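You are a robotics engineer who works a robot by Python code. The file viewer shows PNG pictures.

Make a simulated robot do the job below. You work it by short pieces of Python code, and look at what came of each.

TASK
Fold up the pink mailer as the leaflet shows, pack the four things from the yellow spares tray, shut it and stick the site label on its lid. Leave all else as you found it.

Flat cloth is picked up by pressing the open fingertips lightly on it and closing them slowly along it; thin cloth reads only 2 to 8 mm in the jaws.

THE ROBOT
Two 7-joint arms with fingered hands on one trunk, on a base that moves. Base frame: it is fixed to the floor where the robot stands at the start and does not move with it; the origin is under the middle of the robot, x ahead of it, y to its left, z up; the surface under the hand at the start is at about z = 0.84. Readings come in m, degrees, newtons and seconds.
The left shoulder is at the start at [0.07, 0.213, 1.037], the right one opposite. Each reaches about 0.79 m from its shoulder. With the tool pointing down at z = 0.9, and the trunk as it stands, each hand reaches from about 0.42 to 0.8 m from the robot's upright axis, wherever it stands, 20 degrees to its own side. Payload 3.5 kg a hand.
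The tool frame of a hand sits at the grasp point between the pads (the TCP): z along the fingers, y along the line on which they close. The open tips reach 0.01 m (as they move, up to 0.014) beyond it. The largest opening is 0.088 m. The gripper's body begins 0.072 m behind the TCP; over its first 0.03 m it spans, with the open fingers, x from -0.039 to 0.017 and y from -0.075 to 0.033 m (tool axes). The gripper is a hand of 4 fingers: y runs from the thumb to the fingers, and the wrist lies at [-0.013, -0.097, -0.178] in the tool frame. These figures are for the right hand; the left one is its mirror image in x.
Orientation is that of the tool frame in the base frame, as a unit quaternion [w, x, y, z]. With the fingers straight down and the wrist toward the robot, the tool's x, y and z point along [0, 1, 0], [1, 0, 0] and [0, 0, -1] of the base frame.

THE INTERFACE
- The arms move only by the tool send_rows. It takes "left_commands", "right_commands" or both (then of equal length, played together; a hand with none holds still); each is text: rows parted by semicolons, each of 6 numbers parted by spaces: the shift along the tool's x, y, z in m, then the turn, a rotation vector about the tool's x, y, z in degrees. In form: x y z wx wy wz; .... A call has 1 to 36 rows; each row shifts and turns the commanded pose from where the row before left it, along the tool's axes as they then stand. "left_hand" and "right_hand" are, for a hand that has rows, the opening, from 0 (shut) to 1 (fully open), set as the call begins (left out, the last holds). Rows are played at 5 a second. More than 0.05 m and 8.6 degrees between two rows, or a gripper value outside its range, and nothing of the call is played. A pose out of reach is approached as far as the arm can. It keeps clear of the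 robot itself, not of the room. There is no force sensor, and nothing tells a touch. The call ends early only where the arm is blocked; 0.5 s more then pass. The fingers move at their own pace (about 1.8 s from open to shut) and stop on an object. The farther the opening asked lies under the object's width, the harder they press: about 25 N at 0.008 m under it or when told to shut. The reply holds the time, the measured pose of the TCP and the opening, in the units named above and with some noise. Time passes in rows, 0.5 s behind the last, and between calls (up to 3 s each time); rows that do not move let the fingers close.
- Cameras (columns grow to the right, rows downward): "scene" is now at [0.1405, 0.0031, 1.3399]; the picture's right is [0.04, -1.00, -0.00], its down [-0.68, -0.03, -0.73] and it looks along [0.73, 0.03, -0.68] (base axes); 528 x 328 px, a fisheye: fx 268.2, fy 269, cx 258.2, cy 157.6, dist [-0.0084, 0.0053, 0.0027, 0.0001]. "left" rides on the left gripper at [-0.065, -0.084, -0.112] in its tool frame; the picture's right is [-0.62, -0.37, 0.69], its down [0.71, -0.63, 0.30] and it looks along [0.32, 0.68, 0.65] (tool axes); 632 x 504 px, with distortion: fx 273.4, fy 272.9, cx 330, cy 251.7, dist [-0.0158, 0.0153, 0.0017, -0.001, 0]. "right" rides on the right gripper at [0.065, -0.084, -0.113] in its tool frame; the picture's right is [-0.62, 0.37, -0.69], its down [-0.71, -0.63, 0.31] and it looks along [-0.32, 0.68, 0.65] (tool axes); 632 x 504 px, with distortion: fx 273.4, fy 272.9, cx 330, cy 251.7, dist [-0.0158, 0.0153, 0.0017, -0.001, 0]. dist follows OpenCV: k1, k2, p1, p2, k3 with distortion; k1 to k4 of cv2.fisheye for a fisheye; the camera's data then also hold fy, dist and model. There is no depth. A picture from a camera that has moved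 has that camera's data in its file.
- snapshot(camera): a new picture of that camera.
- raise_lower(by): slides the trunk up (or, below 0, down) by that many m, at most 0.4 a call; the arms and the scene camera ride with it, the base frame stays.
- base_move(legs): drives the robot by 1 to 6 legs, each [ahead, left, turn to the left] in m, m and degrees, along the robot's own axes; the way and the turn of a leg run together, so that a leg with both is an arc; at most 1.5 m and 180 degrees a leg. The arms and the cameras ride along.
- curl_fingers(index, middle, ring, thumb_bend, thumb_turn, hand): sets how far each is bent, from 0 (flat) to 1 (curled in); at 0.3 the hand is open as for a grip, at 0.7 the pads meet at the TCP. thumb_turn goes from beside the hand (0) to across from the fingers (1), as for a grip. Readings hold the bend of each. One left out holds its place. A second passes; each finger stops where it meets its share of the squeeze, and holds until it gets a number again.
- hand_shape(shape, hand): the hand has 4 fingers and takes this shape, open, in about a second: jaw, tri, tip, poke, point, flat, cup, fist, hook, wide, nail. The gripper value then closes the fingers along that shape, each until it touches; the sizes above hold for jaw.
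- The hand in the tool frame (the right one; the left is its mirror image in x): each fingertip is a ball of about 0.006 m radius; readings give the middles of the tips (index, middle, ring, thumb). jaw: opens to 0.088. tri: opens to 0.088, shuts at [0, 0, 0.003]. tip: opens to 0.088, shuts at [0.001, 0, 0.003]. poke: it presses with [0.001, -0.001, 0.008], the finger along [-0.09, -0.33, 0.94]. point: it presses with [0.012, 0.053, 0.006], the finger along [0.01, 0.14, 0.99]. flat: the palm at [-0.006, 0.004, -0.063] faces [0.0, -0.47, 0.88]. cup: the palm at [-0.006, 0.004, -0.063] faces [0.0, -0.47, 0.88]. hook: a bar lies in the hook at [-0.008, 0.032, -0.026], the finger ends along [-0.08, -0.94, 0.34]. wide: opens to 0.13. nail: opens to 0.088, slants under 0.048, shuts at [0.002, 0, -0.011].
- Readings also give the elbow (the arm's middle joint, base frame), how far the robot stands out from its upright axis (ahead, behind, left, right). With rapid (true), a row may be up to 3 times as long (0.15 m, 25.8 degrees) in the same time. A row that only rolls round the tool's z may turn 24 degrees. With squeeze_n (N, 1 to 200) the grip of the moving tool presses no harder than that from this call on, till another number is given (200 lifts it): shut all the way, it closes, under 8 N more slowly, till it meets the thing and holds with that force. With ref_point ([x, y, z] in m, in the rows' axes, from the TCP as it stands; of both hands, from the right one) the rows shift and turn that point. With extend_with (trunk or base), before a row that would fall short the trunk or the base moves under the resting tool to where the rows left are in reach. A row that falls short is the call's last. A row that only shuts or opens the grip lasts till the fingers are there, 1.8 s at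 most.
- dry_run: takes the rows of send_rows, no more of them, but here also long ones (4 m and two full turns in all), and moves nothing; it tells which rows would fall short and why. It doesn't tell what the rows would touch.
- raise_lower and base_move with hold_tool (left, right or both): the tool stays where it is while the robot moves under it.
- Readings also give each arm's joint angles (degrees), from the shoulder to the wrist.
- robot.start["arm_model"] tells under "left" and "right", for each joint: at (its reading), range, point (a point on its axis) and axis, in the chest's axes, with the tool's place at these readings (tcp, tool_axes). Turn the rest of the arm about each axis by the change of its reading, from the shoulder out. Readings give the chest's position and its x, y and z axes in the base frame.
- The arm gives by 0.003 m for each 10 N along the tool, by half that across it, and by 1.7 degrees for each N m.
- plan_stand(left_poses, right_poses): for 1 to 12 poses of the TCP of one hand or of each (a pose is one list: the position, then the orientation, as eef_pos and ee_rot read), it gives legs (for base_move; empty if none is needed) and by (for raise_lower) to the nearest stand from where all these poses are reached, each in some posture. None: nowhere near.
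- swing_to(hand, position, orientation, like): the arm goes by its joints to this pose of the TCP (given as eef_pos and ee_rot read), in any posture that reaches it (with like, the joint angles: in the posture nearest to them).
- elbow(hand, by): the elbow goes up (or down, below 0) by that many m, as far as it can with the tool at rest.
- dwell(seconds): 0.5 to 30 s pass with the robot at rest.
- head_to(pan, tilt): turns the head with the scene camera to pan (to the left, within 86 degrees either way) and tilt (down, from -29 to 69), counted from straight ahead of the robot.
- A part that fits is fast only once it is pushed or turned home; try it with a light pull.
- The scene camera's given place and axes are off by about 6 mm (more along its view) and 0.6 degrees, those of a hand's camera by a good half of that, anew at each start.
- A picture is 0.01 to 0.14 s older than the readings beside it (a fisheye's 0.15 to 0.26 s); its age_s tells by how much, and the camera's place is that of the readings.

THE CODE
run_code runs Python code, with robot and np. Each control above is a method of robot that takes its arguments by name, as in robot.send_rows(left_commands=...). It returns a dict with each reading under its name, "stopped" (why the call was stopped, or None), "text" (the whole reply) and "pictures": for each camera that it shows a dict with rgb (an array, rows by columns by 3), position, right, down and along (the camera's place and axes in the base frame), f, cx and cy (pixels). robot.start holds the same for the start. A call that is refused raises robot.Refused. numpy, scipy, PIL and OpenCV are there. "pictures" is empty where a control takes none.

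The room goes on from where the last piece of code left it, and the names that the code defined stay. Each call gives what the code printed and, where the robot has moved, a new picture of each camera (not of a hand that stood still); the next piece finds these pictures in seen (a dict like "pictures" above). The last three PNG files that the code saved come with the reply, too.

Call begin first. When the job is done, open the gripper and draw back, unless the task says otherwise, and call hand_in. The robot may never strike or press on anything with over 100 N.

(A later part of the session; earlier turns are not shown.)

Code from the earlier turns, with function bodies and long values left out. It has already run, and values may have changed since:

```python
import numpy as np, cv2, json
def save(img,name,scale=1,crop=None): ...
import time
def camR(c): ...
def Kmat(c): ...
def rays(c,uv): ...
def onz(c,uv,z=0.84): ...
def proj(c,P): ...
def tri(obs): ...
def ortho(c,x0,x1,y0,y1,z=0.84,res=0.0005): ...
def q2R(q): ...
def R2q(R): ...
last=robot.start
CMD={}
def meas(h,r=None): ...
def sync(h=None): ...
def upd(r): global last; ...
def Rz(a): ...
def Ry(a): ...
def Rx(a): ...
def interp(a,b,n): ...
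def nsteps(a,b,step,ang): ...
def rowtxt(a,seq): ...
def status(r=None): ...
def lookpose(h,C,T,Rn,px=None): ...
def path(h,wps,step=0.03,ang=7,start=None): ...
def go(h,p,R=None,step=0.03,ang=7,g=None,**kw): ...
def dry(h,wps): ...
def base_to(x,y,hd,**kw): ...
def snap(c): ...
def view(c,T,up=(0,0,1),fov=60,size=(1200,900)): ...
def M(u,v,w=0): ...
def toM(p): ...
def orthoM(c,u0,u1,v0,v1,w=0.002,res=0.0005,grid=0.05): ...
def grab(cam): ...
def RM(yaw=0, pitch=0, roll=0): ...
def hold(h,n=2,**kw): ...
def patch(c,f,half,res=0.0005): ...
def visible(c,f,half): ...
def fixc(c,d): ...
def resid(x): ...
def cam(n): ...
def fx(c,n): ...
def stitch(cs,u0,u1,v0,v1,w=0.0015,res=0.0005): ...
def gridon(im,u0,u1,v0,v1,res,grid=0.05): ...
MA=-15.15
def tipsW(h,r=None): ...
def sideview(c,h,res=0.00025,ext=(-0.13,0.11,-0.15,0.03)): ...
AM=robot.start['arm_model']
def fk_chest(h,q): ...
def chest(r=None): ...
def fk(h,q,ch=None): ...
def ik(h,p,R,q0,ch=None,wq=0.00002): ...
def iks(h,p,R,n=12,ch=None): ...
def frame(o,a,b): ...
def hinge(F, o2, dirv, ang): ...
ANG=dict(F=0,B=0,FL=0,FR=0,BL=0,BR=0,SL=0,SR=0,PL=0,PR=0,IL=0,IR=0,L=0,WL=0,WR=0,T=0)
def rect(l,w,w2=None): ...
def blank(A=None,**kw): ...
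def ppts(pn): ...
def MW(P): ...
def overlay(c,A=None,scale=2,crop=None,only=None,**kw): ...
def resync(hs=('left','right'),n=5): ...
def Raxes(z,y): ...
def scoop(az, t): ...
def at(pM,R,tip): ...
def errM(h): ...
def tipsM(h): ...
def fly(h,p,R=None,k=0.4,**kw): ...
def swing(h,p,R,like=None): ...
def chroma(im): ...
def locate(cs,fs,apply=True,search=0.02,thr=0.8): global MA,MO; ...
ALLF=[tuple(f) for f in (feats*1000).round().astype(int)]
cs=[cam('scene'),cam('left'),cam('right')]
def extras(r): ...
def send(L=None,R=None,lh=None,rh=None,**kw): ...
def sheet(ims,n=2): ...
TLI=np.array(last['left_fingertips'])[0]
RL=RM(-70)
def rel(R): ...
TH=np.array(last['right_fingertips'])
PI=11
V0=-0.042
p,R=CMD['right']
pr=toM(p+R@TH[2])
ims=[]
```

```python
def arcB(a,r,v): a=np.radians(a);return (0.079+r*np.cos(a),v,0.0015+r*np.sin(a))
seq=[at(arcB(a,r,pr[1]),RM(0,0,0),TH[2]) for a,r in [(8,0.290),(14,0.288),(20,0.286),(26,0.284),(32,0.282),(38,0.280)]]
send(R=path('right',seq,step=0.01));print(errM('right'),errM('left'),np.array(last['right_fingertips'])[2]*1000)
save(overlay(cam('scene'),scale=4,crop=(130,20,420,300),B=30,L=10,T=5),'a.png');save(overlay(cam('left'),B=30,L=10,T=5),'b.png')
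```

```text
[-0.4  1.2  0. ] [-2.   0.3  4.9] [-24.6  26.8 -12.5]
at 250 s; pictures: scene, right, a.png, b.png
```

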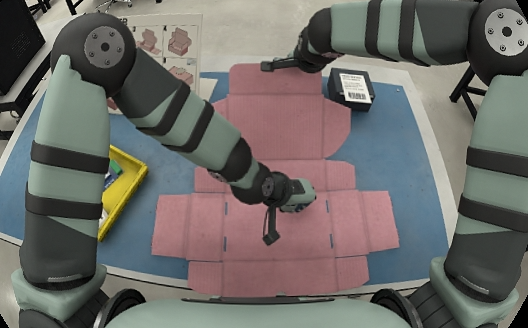

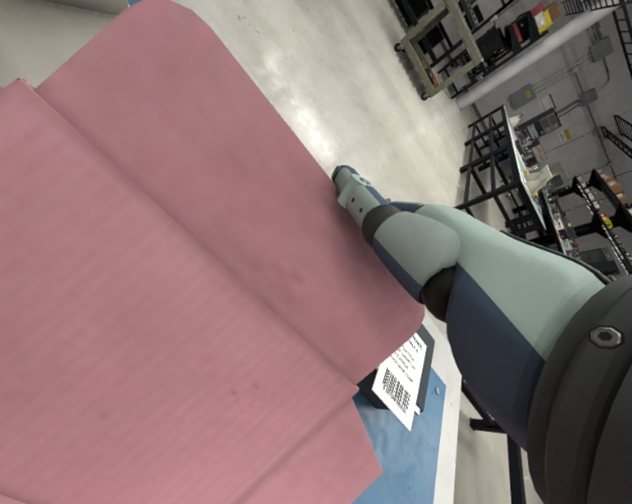

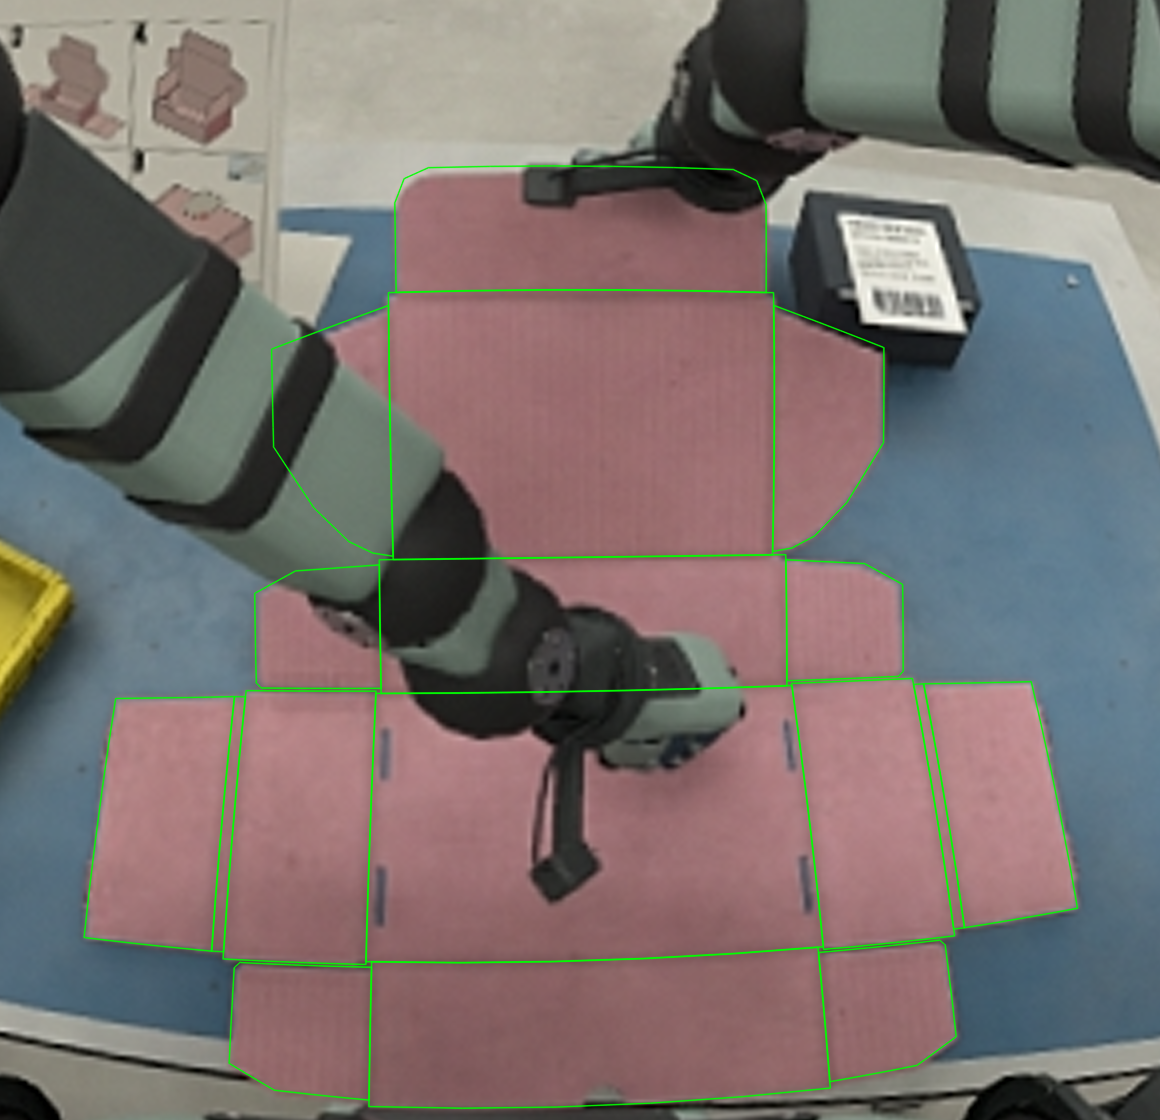

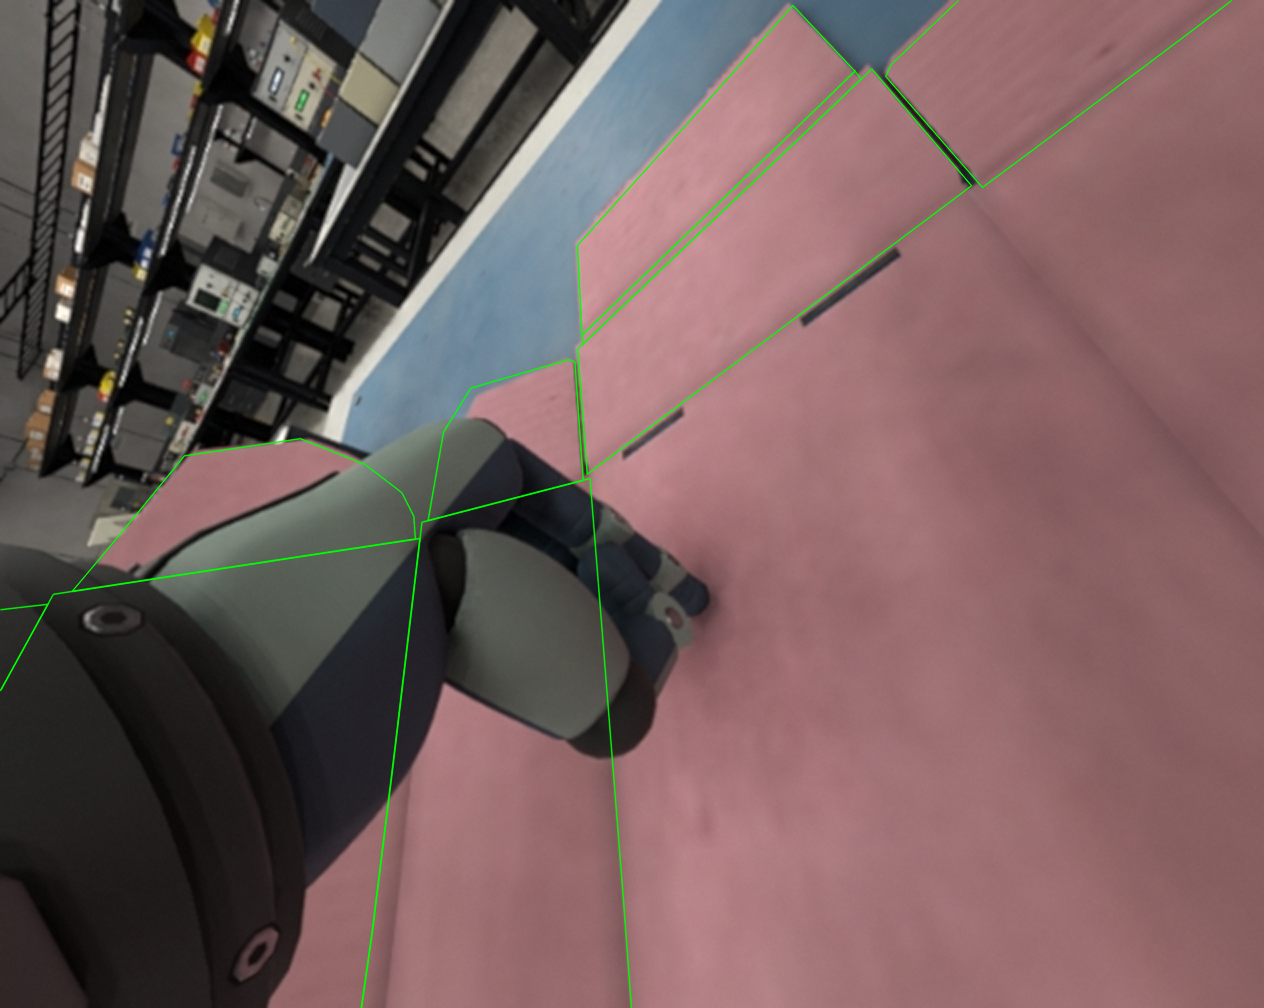

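```python
seq=[at(arcB(a,r,pr[1]),RM(0,p_,0),TH[2]) for a,r,p_ in [(45,0.279,0),(52,0.278,0),(60,0.277,3),(68,0.276,6),(76,0.275,10)]]
r=dry('right',seq)
if 'every row' in r['text']:
    send(R=path('right',seq,step=0.012));print(errM('right'),errM('left'),np.array(last['right_fingertips'])[2]*1000)
    save(overlay(cam('scene'),scale=4,crop=(130,0,420,300),B=68,L=12,T=6),'a.png');save(overlay(cam('left'),B=68,L=12,T=6),'b.png');status()
```

```text
every row is in reach
[-0.7  0.1 -0.4] [-2.   0.4  5. ] [-24.6  26.8 -12.5]
left pos [ 0.6165 -0.0041  0.8511] err [-0.0019  0.0009  0.005 ] angerr 0.5 open 0.0 poke q [124.3, -5.8, 40.6, 122.0, 3.3, 19.5, -46.8]
right pos [ 0.7035 -0.0293  1.0905] err [-0.0007  0.0003 -0.0004] angerr 0.2 open 0.0281 fingers q [164.4, 17.2, 52.3, 133.8, 51.5, -0.7, 17.8]
t 253.7 base [0.3075, 0.165, -15.0] chest [0.3129, 0.166, 1.136] stopped None
at 254 s; pictures: scene, right, a.png, b.png
```

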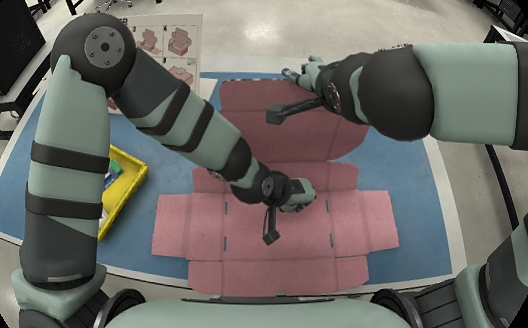

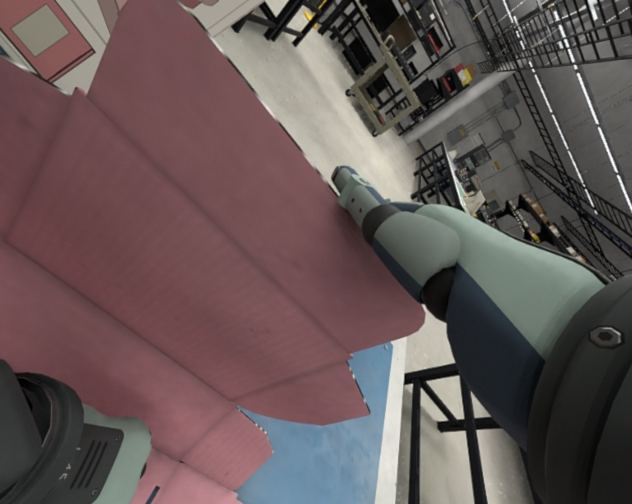

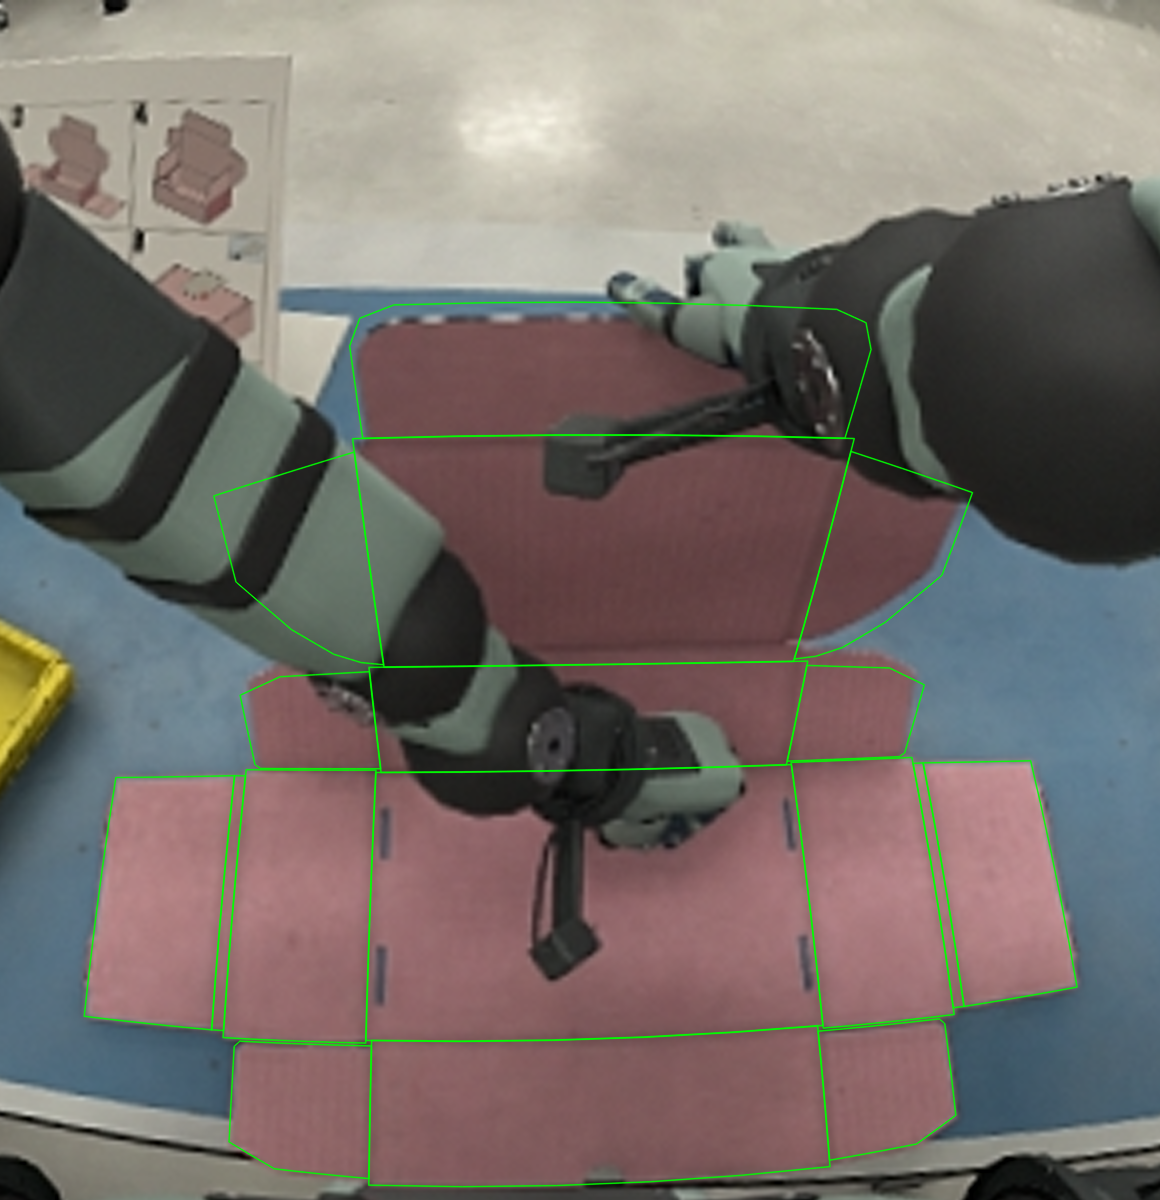

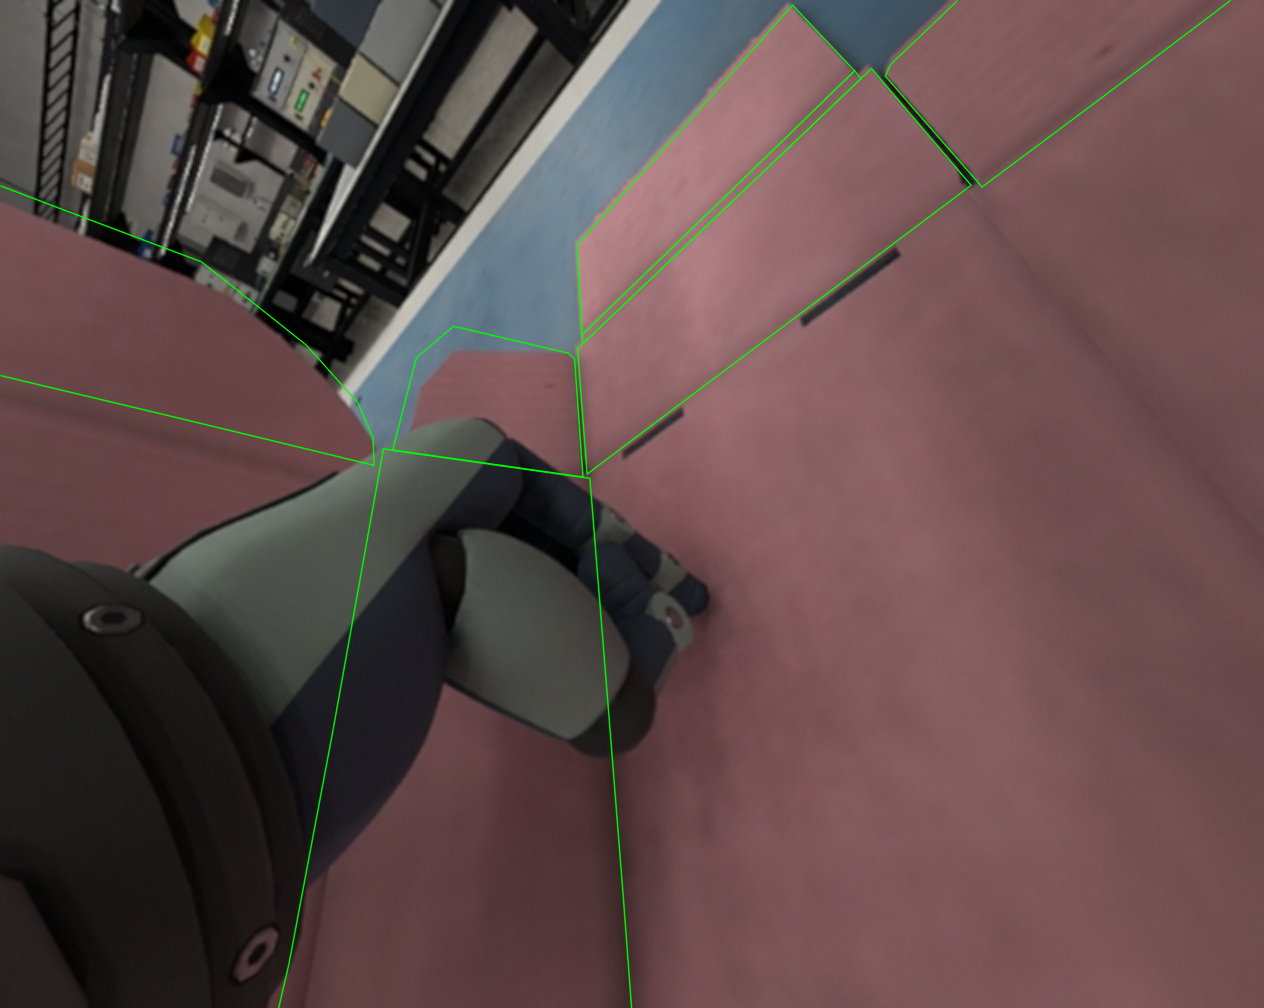

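```python
from matplotlib.path import Path as MPath
CHILD=dict(F=['F','FL','FR'],B=['B','BL','BR','L','WL','WR','T'],L=['L','WL','WR','T'],SL=['SL','PL','IL'],SR=['SR','PR','IR'],PL=['PL','IL'],PR=['PR','IR'])
def grads(c):
    if 'g' not in c:
        im=np.log(cv2.GaussianBlur(c['rgb'].astype(np.float32),(0,0),0.8)+10)
        c['g']=(cv2.Sobel(im,cv2.CV_32F,1,0)/8,cv2.Sobel(im,cv2.CV_32F,0,1)/8)
        a=c['rgb'].astype(np.float32);pk=((a[...,0]-a[...,1])/(a.sum(2)+30)>0.035)&(a[...,2]>a[...,1]*0.85)
        c['pk']=cv2.dilate(pk.astype(np.uint8),np.ones((3,3),np.uint8))
    return c['g']
def unocc(P,pts,cm,own):
    ok=np.ones(len(pts),bool);d=pts*1000-cm*1000
    for nm,((o,e1,e2,n),poly) in P.items():
        if nm==own: continue
        den=d@n;t=((o-cm*1000)@n)/np.where(np.abs(den)<1e-9,1e-9,den)
        m=(t>0)&(t<1-5/np.linalg.norm(d,axis=1))
        if m.any():
            q=cm*1000+d[m]*t[m,None]-o; ins=MPath(poly).contains_points(np.c_[q@e1,q@e2]);idx=np.where(m)[0];ok[idx[ins]]=False
    return ok
def score(cs,A,names_):
    P=blank(A);tot=0
    for nm in names_:
        p=ppts(P[nm]);S=[];T_=[]
        for i in range(len(p)):
            a,b=p[i],p[(i+1)%len(p)];k=max(1,int(np.linalg.norm(b-a)/0.005));t=(np.arange(k)+.5)/k
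            S.append(a+np.outer(t,b-a));T_.append(np.tile((b-a)/np.linalg.norm(b-a),(k,1)))
        S=np.vstack(S);T_=np.vstack(T_)
        for c in cs:
            gx,gy=grads(c);uv=proj(c,MW(S));t=proj(c,MW(S+T_*0.001))-uv;t/=np.linalg.norm(t,axis=1,keepdims=True)+1e-9
            Hh,W=gx.shape[:2];ok=(uv[:,0]>1)&(uv[:,1]>1)&(uv[:,0]<W-2)&(uv[:,1]<Hh-2)&unocc(P,S,toM(c['position']),nm)
            if not ok.any(): continue
            u=uv[ok].astype(np.float32);t=t[ok]
            a=cv2.remap(gx,u[None,:,0],u[None,:,1],cv2.INTER_LINEAR)[0];b=cv2.remap(gy,u[None,:,0],u[None,:,1],cv2.INTER_LINEAR)[0]
            gn=np.linalg.norm(a*-t[:,1:]+b*t[:,:1],axis=1);gt=np.linalg.norm(a*t[:,:1]+b*t[:,1:],axis=1)
            tot+=(np.tanh(np.maximum(gn-2*gt,0)/0.08)*c['pk'][u[:,1].round().astype(int),u[:,0].round().astype(int)]).sum()
    return tot
def fit(cs,keys,rng=25,A=None,verbose=True,**init):
    A=dict(A or ANG);A.update(init)
    for it,(rg,st) in enumerate([(rng,1.0),(3,0.5)]):
        for k in keys:
            nms=[n for n in CHILD.get(k,[k])]
            if k=='B': nms=['B','BL','BR']
            if k=='L' and it==0: nms=['L','WL','WR']
            xs=A[k]+np.arange(-rg,rg+.01,st);sc_=[score(cs,{**A,k:x},nms) for x in xs];A[k]=float(xs[np.argmax(sc_)])
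    if verbose: print({k:A[k] for k in keys})
    return A
def cams(): return [cam('scene'),cam('left'),cam('right')]
def show(cs,A=None,name='a.png',crop=(120,0,420,300),**kw):
    a=overlay(cs[0],A,scale=504/(crop[3]-crop[1])*2,crop=crop,**kw)
    o=np.vstack([overlay(c,A,scale=1,**kw) for c in cs[1:3]]);a=cv2.resize(a,(a.shape[1],1008));save(np.hstack([a,o]),name)
cs=cams();t0=time.time();ANG=fit(cs,['B','L','T'],B=55,L=27,T=8);print(time.time()-t0)
seq=[at(arcB(a,r,pr[1]),RM(0,p_,0),TH[2]) for a,r,p_ in [(68,0.276,6),(60,0.277,3),(52,0.278,0),(45,0.279,0),(38,0.280,0)]]
send(R=path('right',seq,step=0.012))
cs=cams();ANG=fit(cs,['B','L','T'],B=32,L=15,T=4);show(cs)
```

```text
Traceback (most recent call last):
  File "code44", line 2, in <module>
    from matplotlib.path import Path as MPath
ModuleNotFoundError: No module named 'matplotlib'
at 254 s; pictures: none, as the robot has not moved
```

```python
def inpoly(poly,q):
    p=np.array(poly,float);e=np.roll(p,-1,0)-p;cr=e[None,:,0]*(q[:,None,1]-p[None,:,1])-e[None,:,1]*(q[:,None,0]-p[None,:,0])
    return (cr>=0).all(1)|(cr<=0).all(1)
CHILD=dict(F=['F','FL','FR'],B=['B','BL','BR'],L=['L','WL','WR'],SL=['SL'],SR=['SR'],PL=['PL','IL'],PR=['PR','IR'])
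def grads(c):
    if 'g' not in c:
        im=np.log(cv2.GaussianBlur(c['rgb'].astype(np.float32),(0,0),0.8)+10)
        c['g']=(cv2.Sobel(im,cv2.CV_32F,1,0)/8,cv2.Sobel(im,cv2.CV_32F,0,1)/8)
        a=c['rgb'].astype(np.float32);pk=((a[...,0]-a[...,1])/(a.sum(2)+30)>0.035)&(a[...,2]>a[...,1]*0.85)
        c['pk']=cv2.dilate(pk.astype(np.uint8),np.ones((3,3),np.uint8))
    return c['g']
def unocc(P,pts,cm,own):
    ok=np.ones(len(pts),bool);d=pts*1000-cm*1000
    for nm,((o,e1,e2,n),poly) in P.items():
        if nm==own: continue
        den=d@n;t=((o-cm*1000)@n)/np.where(np.abs(den)<1e-9,1e-9,den)
        m=(t>0)&(t<1-5/np.linalg.norm(d,axis=1))
        if m.any():
            q=cm*1000+d[m]*t[m,None]-o; ins=inpoly(poly,np.c_[q@e1,q@e2]);idx=np.where(m)[0];ok[idx[ins]]=False
    return ok
def score(cs,A,names_):
    P=blank(A);tot=0
    for nm in names_:
        p=ppts(P[nm]);S=[];T_=[]
        for i in range(len(p)):
            a,b=p[i],p[(i+1)%len(p)];k=max(1,int(np.linalg.norm(b-a)/0.005));t=(np.arange(k)+.5)/k
            S.append(a+np.outer(t,b-a));T_.append(np.tile((b-a)/np.linalg.norm(b-a),(k,1)))
        S=np.vstack(S);T_=np.vstack(T_)
        for c in cs:
            gx,gy=grads(c);uv=proj(c,MW(S));t=proj(c,MW(S+T_*0.001))-uv;t/=np.linalg.norm(t,axis=1,keepdims=True)+1e-9
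            Hh,W=gx.shape[:2];ok=(uv[:,0]>1)&(uv[:,1]>1)&(uv[:,0]<W-2)&(uv[:,1]<Hh-2)
            if not ok.any(): continue
            ok&=unocc(P,S,toM(c['position']),nm)
            if not ok.any(): continue
            u=uv[ok].astype(np.float32);t=t[ok]
            a=cv2.remap(gx,u[None,:,0],u[None,:,1],cv2.INTER_LINEAR)[0];b=cv2.remap(gy,u[None,:,0],u[None,:,1],cv2.INTER_LINEAR)[0]
            gn=np.linalg.norm(a*-t[:,1:]+b*t[:,:1],axis=1);gt=np.linalg.norm(a*t[:,:1]+b*t[:,1:],axis=1)
            tot+=(np.tanh(np.maximum(gn-2*gt,0)/0.08)*c['pk'][u[:,1].round().astype(int),u[:,0].round().astype(int)]).sum()
    return tot
def fit(cs,keys,rng=25,A=None,verbose=True,**init):
    A=dict(A or ANG);A.update(init)
    for it,(rg,st) in enumerate([(rng,1.0),(3,0.5)]):
        for k in keys:
            nms=CHILD.get(k,[k])
            xs=A[k]+np.arange(-rg,rg+.01,st);sc_=[score(cs,{**A,k:x},nms) for x in xs];A[k]=float(xs[np.argmax(sc_)])
    if verbose: print({k:A[k] for k in keys})
    return A
def cams(): return [cam('scene'),cam('left'),cam('right')]
def show(cs,A=None,name='a.png',crop=(120,0,420,300),**kw):
    a=overlay(cs[0],A,scale=504/(crop[3]-crop[1])*2,crop=crop,**kw)
    o=np.vstack([overlay(c,A,scale=1,**kw) for c in cs[1:3]]);a=cv2.resize(a,(a.shape[1],1008));save(np.hstack([a,o]),name)
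cs=cams();t0=time.time();ANG=fit(cs,['B','L','T'],B=55,L=27,T=8);print(time.time()-t0)
seq=[at(arcB(a,r,pr[1]),RM(0,p_,0),TH[2]) for a,r,p_ in [(68,0.276,6),(60,0.277,3),(52,0.278,0),(45,0.279,0),(38,0.280,0)]]
send(R=path('right',seq,step=0.012))
cs=cams();ANG=fit(cs,['B','L','T'],B=32,L=15,T=4);show(cs)
```

```text
{'B': 57.0, 'L': 29.0, 'T': 8.5}
1.4908623695373535
{'B': 23.0, 'L': 23.5, 'T': -1.5}
at 258 s; pictures: scene, right, a.png
```

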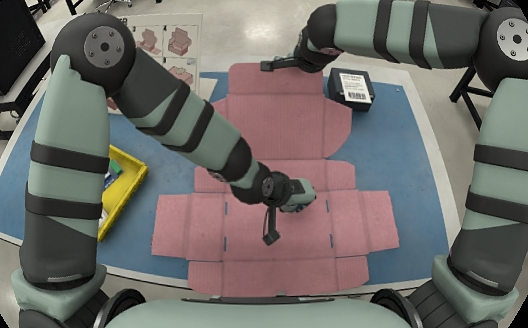

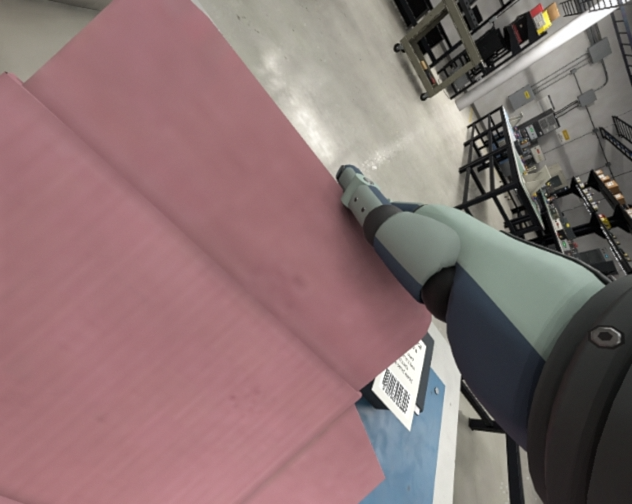

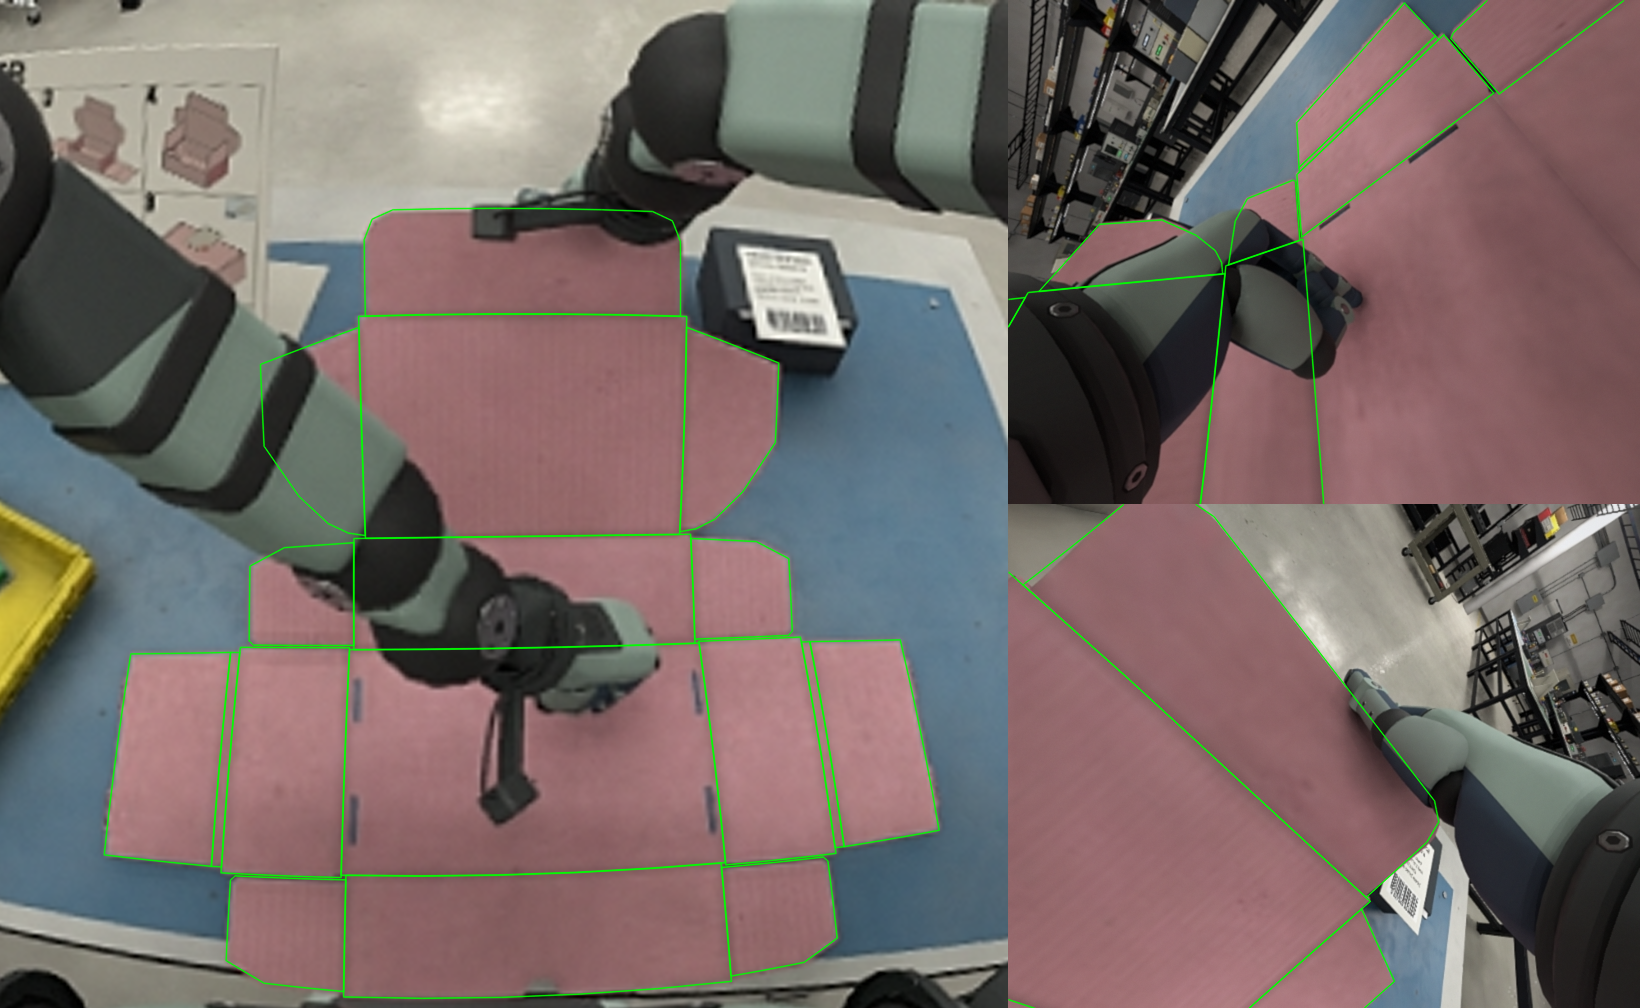

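```python
p,R=CMD['right'];q=toM(p+R@TH[2])
send(R=path('right',[at(q+np.array([0.012,0,0.012]),R,TH[2]),at(q+np.array([0.045,0,0.035]),R,TH[2]),at(q+np.array([0.05,0,0.09]),R,TH[2])],step=0.005))
upd(robot.dwell(seconds=2))
cs=cams();ANG=fit(cs,['B','L','T'],B=25,L=20,T=2);show(cs)
```

```text
{'B': 20.5, 'L': 17.0, 'T': -14.0}
at 265 s; pictures: scene, right, a.png
```

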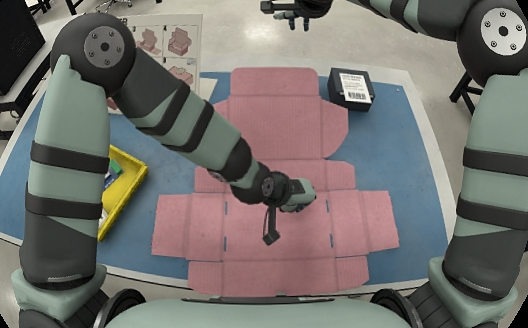

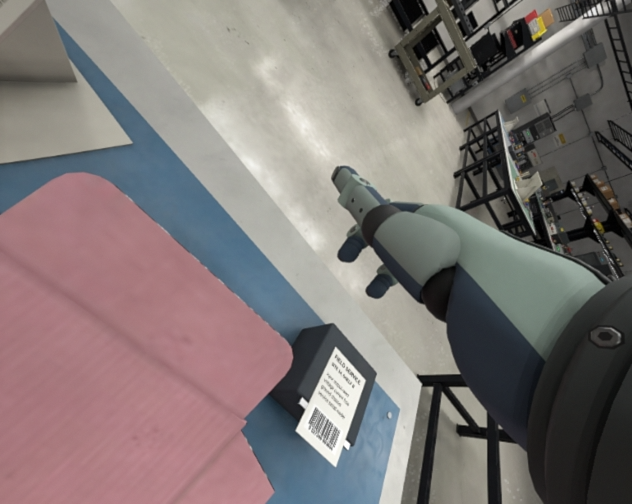

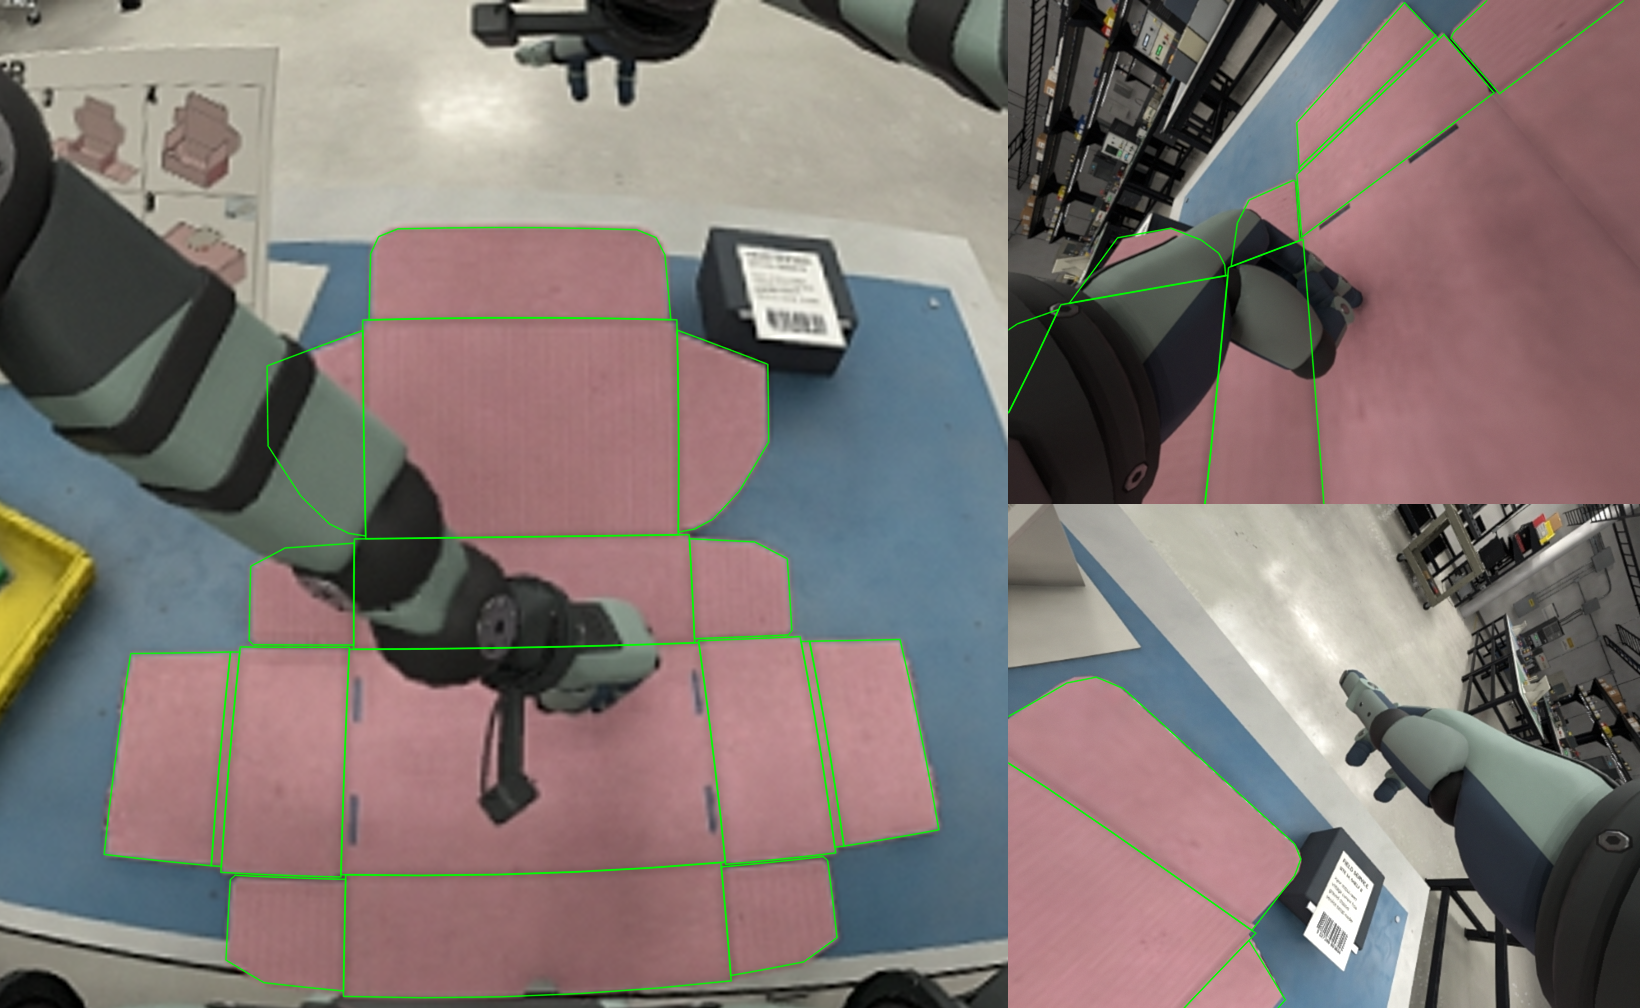

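```python
go('left',*at((0.03,-0.045,0.05),RL,TLI))
go('right',M(0.30,-0.16,0.27),RM(0))
go('right',M(0.20,-0.30,0.24),RM(20))
upd(robot.hand_shape(shape='flat',hand='right'));upd(robot.dwell(seconds=2))
TF=np.array(last['right_fingertips']);print(TF,last['right_bend'])
FD=np.array([0,0.78,0.63]);FD/=np.linalg.norm(FD);FN=np.array([0,-FD[2],FD[1]])
def Rflat(f,n): # f finger direction, n palm normal (mailer frame)
    f=np.array(f,float);f/=np.linalg.norm(f);n=np.array(n,float);n-=f*(n@f);n/=np.linalg.norm(n)
    return Rz(MA)@np.c_[f,n,np.cross(f,n)]@np.c_[FD,FN,np.cross(FD,FN)].T
def pushB(b,yaw=15,sl=18,h=0.060,v=-0.098,off=0.0075):
    a=np.radians(b);e=np.array([np.cos(a),0,np.sin(a)]);n=np.array([-np.sin(a),0,np.cos(a)]);y,s_=np.radians(yaw),np.radians(sl)
    return at(np.array([0.079,v,0.0015])+h*e-off*n,Rflat([-np.sin(y)*np.cos(s_),np.cos(y)*np.cos(s_),-np.sin(s_)],n),TF[1])
def chestat(u,v,z,hd=None):
    p=M(u+0.004,v,0);p[2]=z;return p,Rz(MA if hd is None else MA+hd)
def feas(h,poses,ch=None,n=5):
    rg=np.array(AM[h]['range']);best=None
    for m0,q,_ in iks(h,*poses[0],n=n,ch=ch)[:3]:
        ms=[m0];qs=[q]
        for p,R in poses[1:]:
            q,e=ik(h,p,R,q,ch);ms.append(np.minimum(q-rg[:,0],rg[:,1]-q).min() if e<0.003 else -e*1000);qs.append(q)
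        if best is None or min(ms)>min(best[0]): best=(np.round(ms),np.round(qs))
    return best
for u,v,z in [(-0.42,-0.03,1.137),(-0.46,-0.05,1.10)]:
    ch=chestat(u,v,z);print(u,v,z)
    print(feas('right',[pushB(b,yaw=y) for b,y in [(20,10),(50,10),(80,10),(100,5),(125,0)]],ch))
    print(feas('left',[at((-0.02,-0.06,0.009),RM(-70),TLI)],ch),feas('left',[at((-0.12,-0.06,0.009),RM(-60,35),TLI)],ch))
```

```text
[[ 0.0088  0.0778 -0.0171]
 [-0.0087  0.0888 -0.016 ]
 [-0.028   0.0827 -0.0196]
 [ 0.0343  0.0462 -0.0393]] [0.01, 0.01, 0.0, 0.7, 0.0]
-0.42 -0.03 1.137
(array([23., 25., 31., 45., 42.]), array([[ 72.,  27.,  78.,  37.,   1., -92.,  44.],
       [ 77.,  33.,  70.,  50., -14., -90.,  29.],
       [ 85.,  37.,  54.,  61., -32., -84.,  13.],
       [ 97.,  39.,  34.,  75., -39., -69.,  -7.],
       [107.,  36.,  16.,  89., -42., -52., -37.]]))
(array([29.]), array([[ 94.,  27.,  72., 115.,  38.,  13., -78.]])) (array([5.]), array([[  76.,   33.,   31.,  139.,  -59.,   31., -142.]]))
-0.46 -0.05 1.1
None
(array([33.]), array([[103.,  29.,  69., 111.,  37.,   2., -78.]])) (array([4.]), array([[  91.,   41.,   33.,  140.,  -43.,   28., -125.]]))
at 273 s; pictures: scene, right, left
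```

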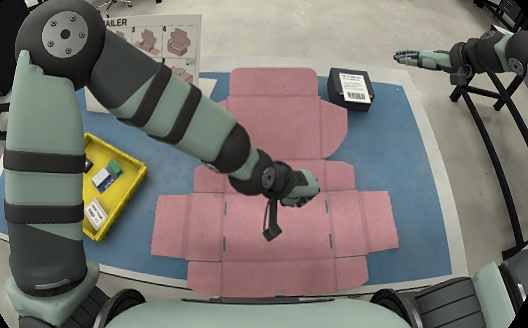

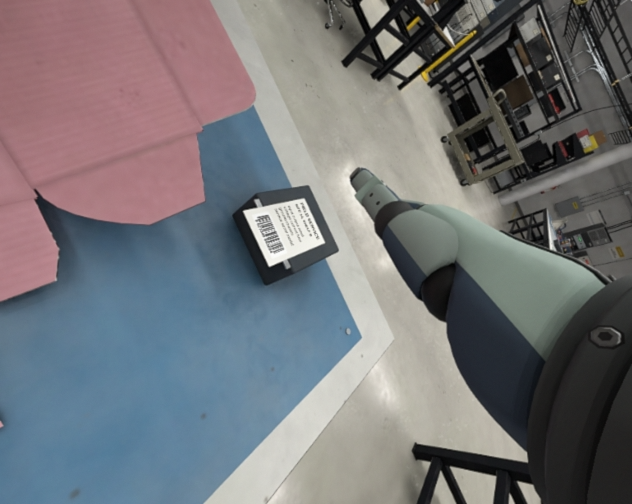

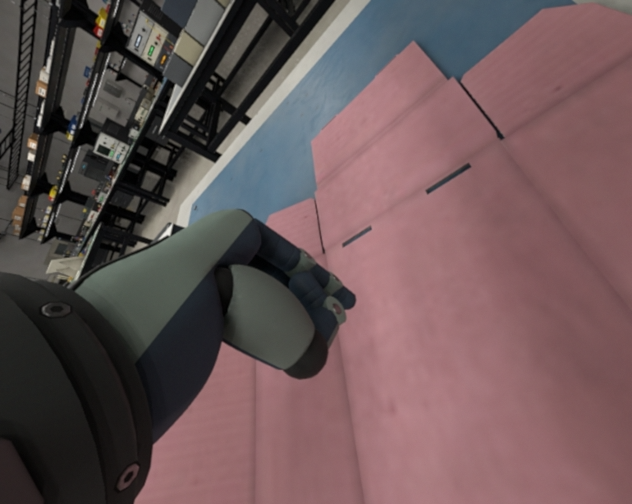

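```python
go('left',*at((0.03,-0.0,0.09),RL,TLI))
b=M(-0.40,-0.02);base_to(b[0],b[1],-15.0)
TF=np.array(last['right_fingertips']);print(TF,last['right_bend'])
NEAR=[f for f in ALLF if f[0]<75]
locate(cams(),NEAR)
p,R=pushB(20,yaw=10,v=-0.23)
pu=p+np.array([0,0,0.12])+Rz(MA)@np.array([-0.04,0.0,0])
o=iks('right',pu,R,6);print(o[:2]); status()
```

```text
[[ 0.0088  0.0778 -0.0171]
 [-0.0087  0.0888 -0.016 ]
 [-0.028   0.0827 -0.0196]
 [ 0.0343  0.0462 -0.0393]] [0.01, 0.01, 0.0, 0.7, 0.0]
locate n=12 du -2.2 dv -2.2 da 0.05 rms 1.1
[(np.float64(17.270932964197414), array([ 86.1162,  56.3108,  75.3836,  63.1006,  -8.5025, -97.7291,  61.6187]), array([-0.1473, -0.463 ,  0.2729])), (np.float64(16.96437419446967), array([ 84.3528,  56.2023,  76.8341,  62.6135, -14.5037, -98.0356,  67.2369]), array([-0.1473, -0.4625,  0.2678]))]
left pos [ 0.5202 -0.0008  0.9329] err [0. 0. 0.] angerr 0.0 open 0.0 poke q [139.4, 7.5, 42.6, 132.6, 5.4, 9.9, -46.1]
right pos [ 0.6092 -0.3377  1.0815] err [0. 0. 0.] angerr 0.0 open 0.0 flat q [165.2, 50.5, 17.5, 101.3, 37.9, -25.7, -62.1]
t 276.1 base [0.2084, 0.1248, -15.1] chest [0.2066, 0.1225, 1.1334] stopped None
at 276 s; pictures: scene, right, left
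```

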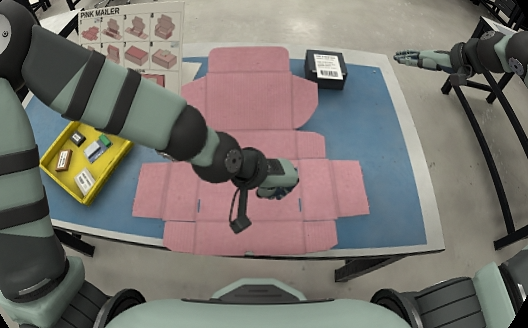

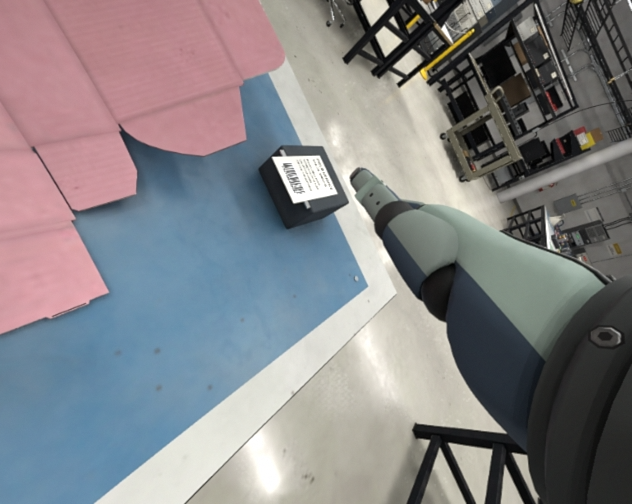

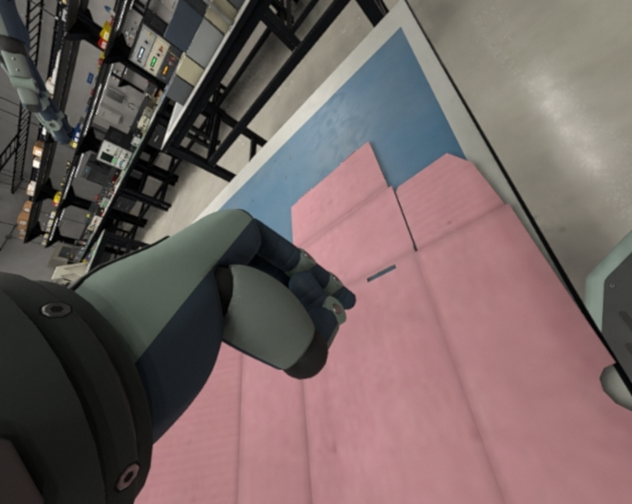

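```python
def press(h,u,v,R,tip,depth=0.006,w0=0.009,hi=0.05):
    fly(h,*at((u,v,hi),R,tip));fly(h,*at((u,v,w0+0.012),R,tip))
    go(h,*at((u,v,w0-depth),R,tip),step=0.004);print('press',h,errM(h),tipsM(h)[0])
TLI=np.array(last['left_fingertips'])[0]
swing('right',pu,R,o[0][1])
press('left',-0.015,-0.05,RM(-75),TLI)
p,R=pushB(20,yaw=10,v=-0.215,h=0.066,off=0.010)
fly('right',p+np.array([0,0,0.04]),R);fly('right',p+np.array([0,0,0.01]),R);go('right',p,R)
print(tipsM('right'));cs=cams();show(cs)
```

```text
press left [ 0.2 -1.9  6.6] [-14.4 -48.9   9.5]
EXTRA {'right hand out of reach, approached as far as the arm can': 'row 1 (row 1: joint 6 at its end (1 is at the shoulder); short by 0.01 m and 1.0 degrees)'}
STOPPED None
Traceback (most recent call last):
  File "code49", line 9, in <module>
    fly('right',p+np.array([0,0,0.04]),R);fly('right',p+np.array([0,0,0.01]),R);go('right',p,R)
                                                                                ~~^^^^^^^^^^^^^
  File "code4", line 35, in go
    return send(L=seq,lh=g,**kw) if h=='left' else send(R=seq,rh=g,**kw)
                                                   ~~~~^^^^^^^^^^^^^^^^^
  File "code30", line 27, in send
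    raise RuntimeError('stopped')
RuntimeError: stopped
at 286 s; pictures: scene, right, left
```

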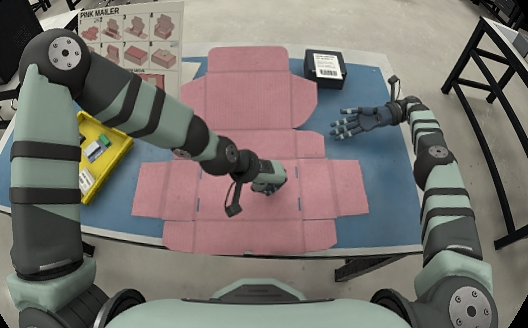

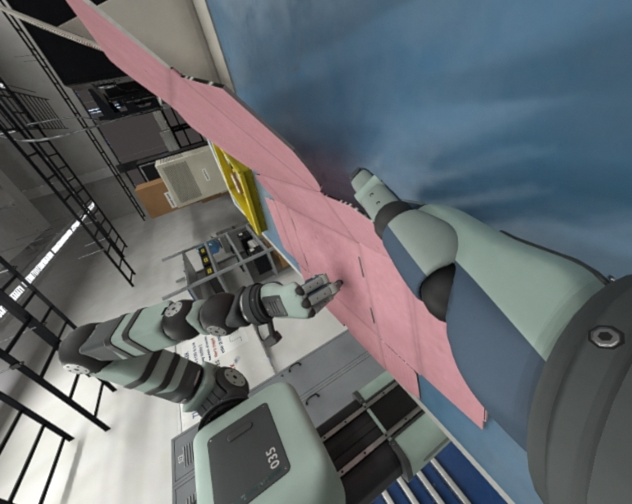

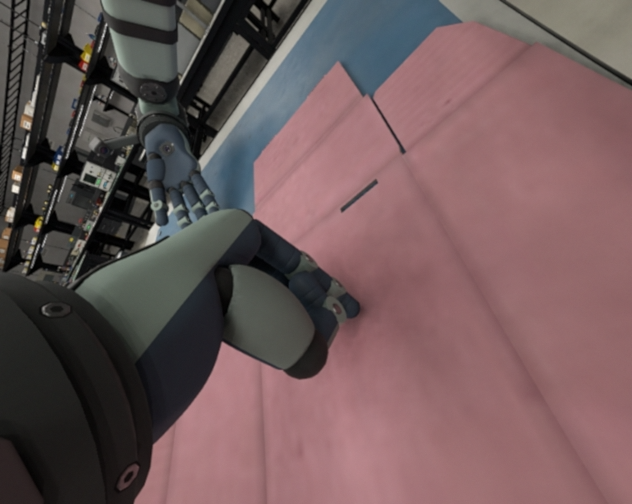

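```python
status();print(tipsM('right'))
seq=[pushB(20,yaw=-6,v=-0.212,h=0.066,off=0.004),pushB(20,yaw=-6,v=-0.212,h=0.066,off=0.010),pushB(20,yaw=-3,v=-0.18,h=0.066,off=0.010),pushB(20,yaw=3,v=-0.14,h=0.066,off=0.010),pushB(20,yaw=8,v=-0.10,h=0.065,off=0.010)]
r=dry('right',seq)
fly('right',*seq[0],ang=4);go('right',*seq[1]);print(tipsM('right'))
go('right',*seq[2],step=0.005);print(tipsM('right'),errM('right'))
cs=cams();show(cs)
```

```text
left pos [ 0.5711 -0.0025  0.8491] err [ 0.0018 -0.0014  0.0042] angerr 0.2 open 0.0 poke q [122.2, 6.7, 33.3, 119.3, -2.0, 8.9, -64.9]
right pos [ 0.6639 -0.2356  0.946 ] err [0. 0. 0.] angerr 0.0 open 0.0 flat q [71.9, 28.9, 73.8, 16.3, 7.0, -115.0, 35.9]
t 286.3 base [0.2084, 0.1248, -15.1] chest [0.2116, 0.123, 1.1347] stopped None
[[ 160.4 -218.    38.1]
 [ 145.4 -215.2   24.1]
 [ 128.6 -226.5   20.8]
 [ 188.6 -247.    60.5]]
every row is in reach
[[ 156.8 -218.5   30.6]
 [ 143.4 -212.    16.3]
 [ 124.2 -218.4   12.7]
 [ 175.9 -253.8   53.7]]
[[ 157.3 -186.4   27.3]
 [ 143.5 -180.6   13.1]
 [ 124.7 -188.2    9.6]
 [ 178.4 -220.5   50.4]] [-1.  -0.3 -1.5]
at 291 s; pictures: scene, right, a.png
```

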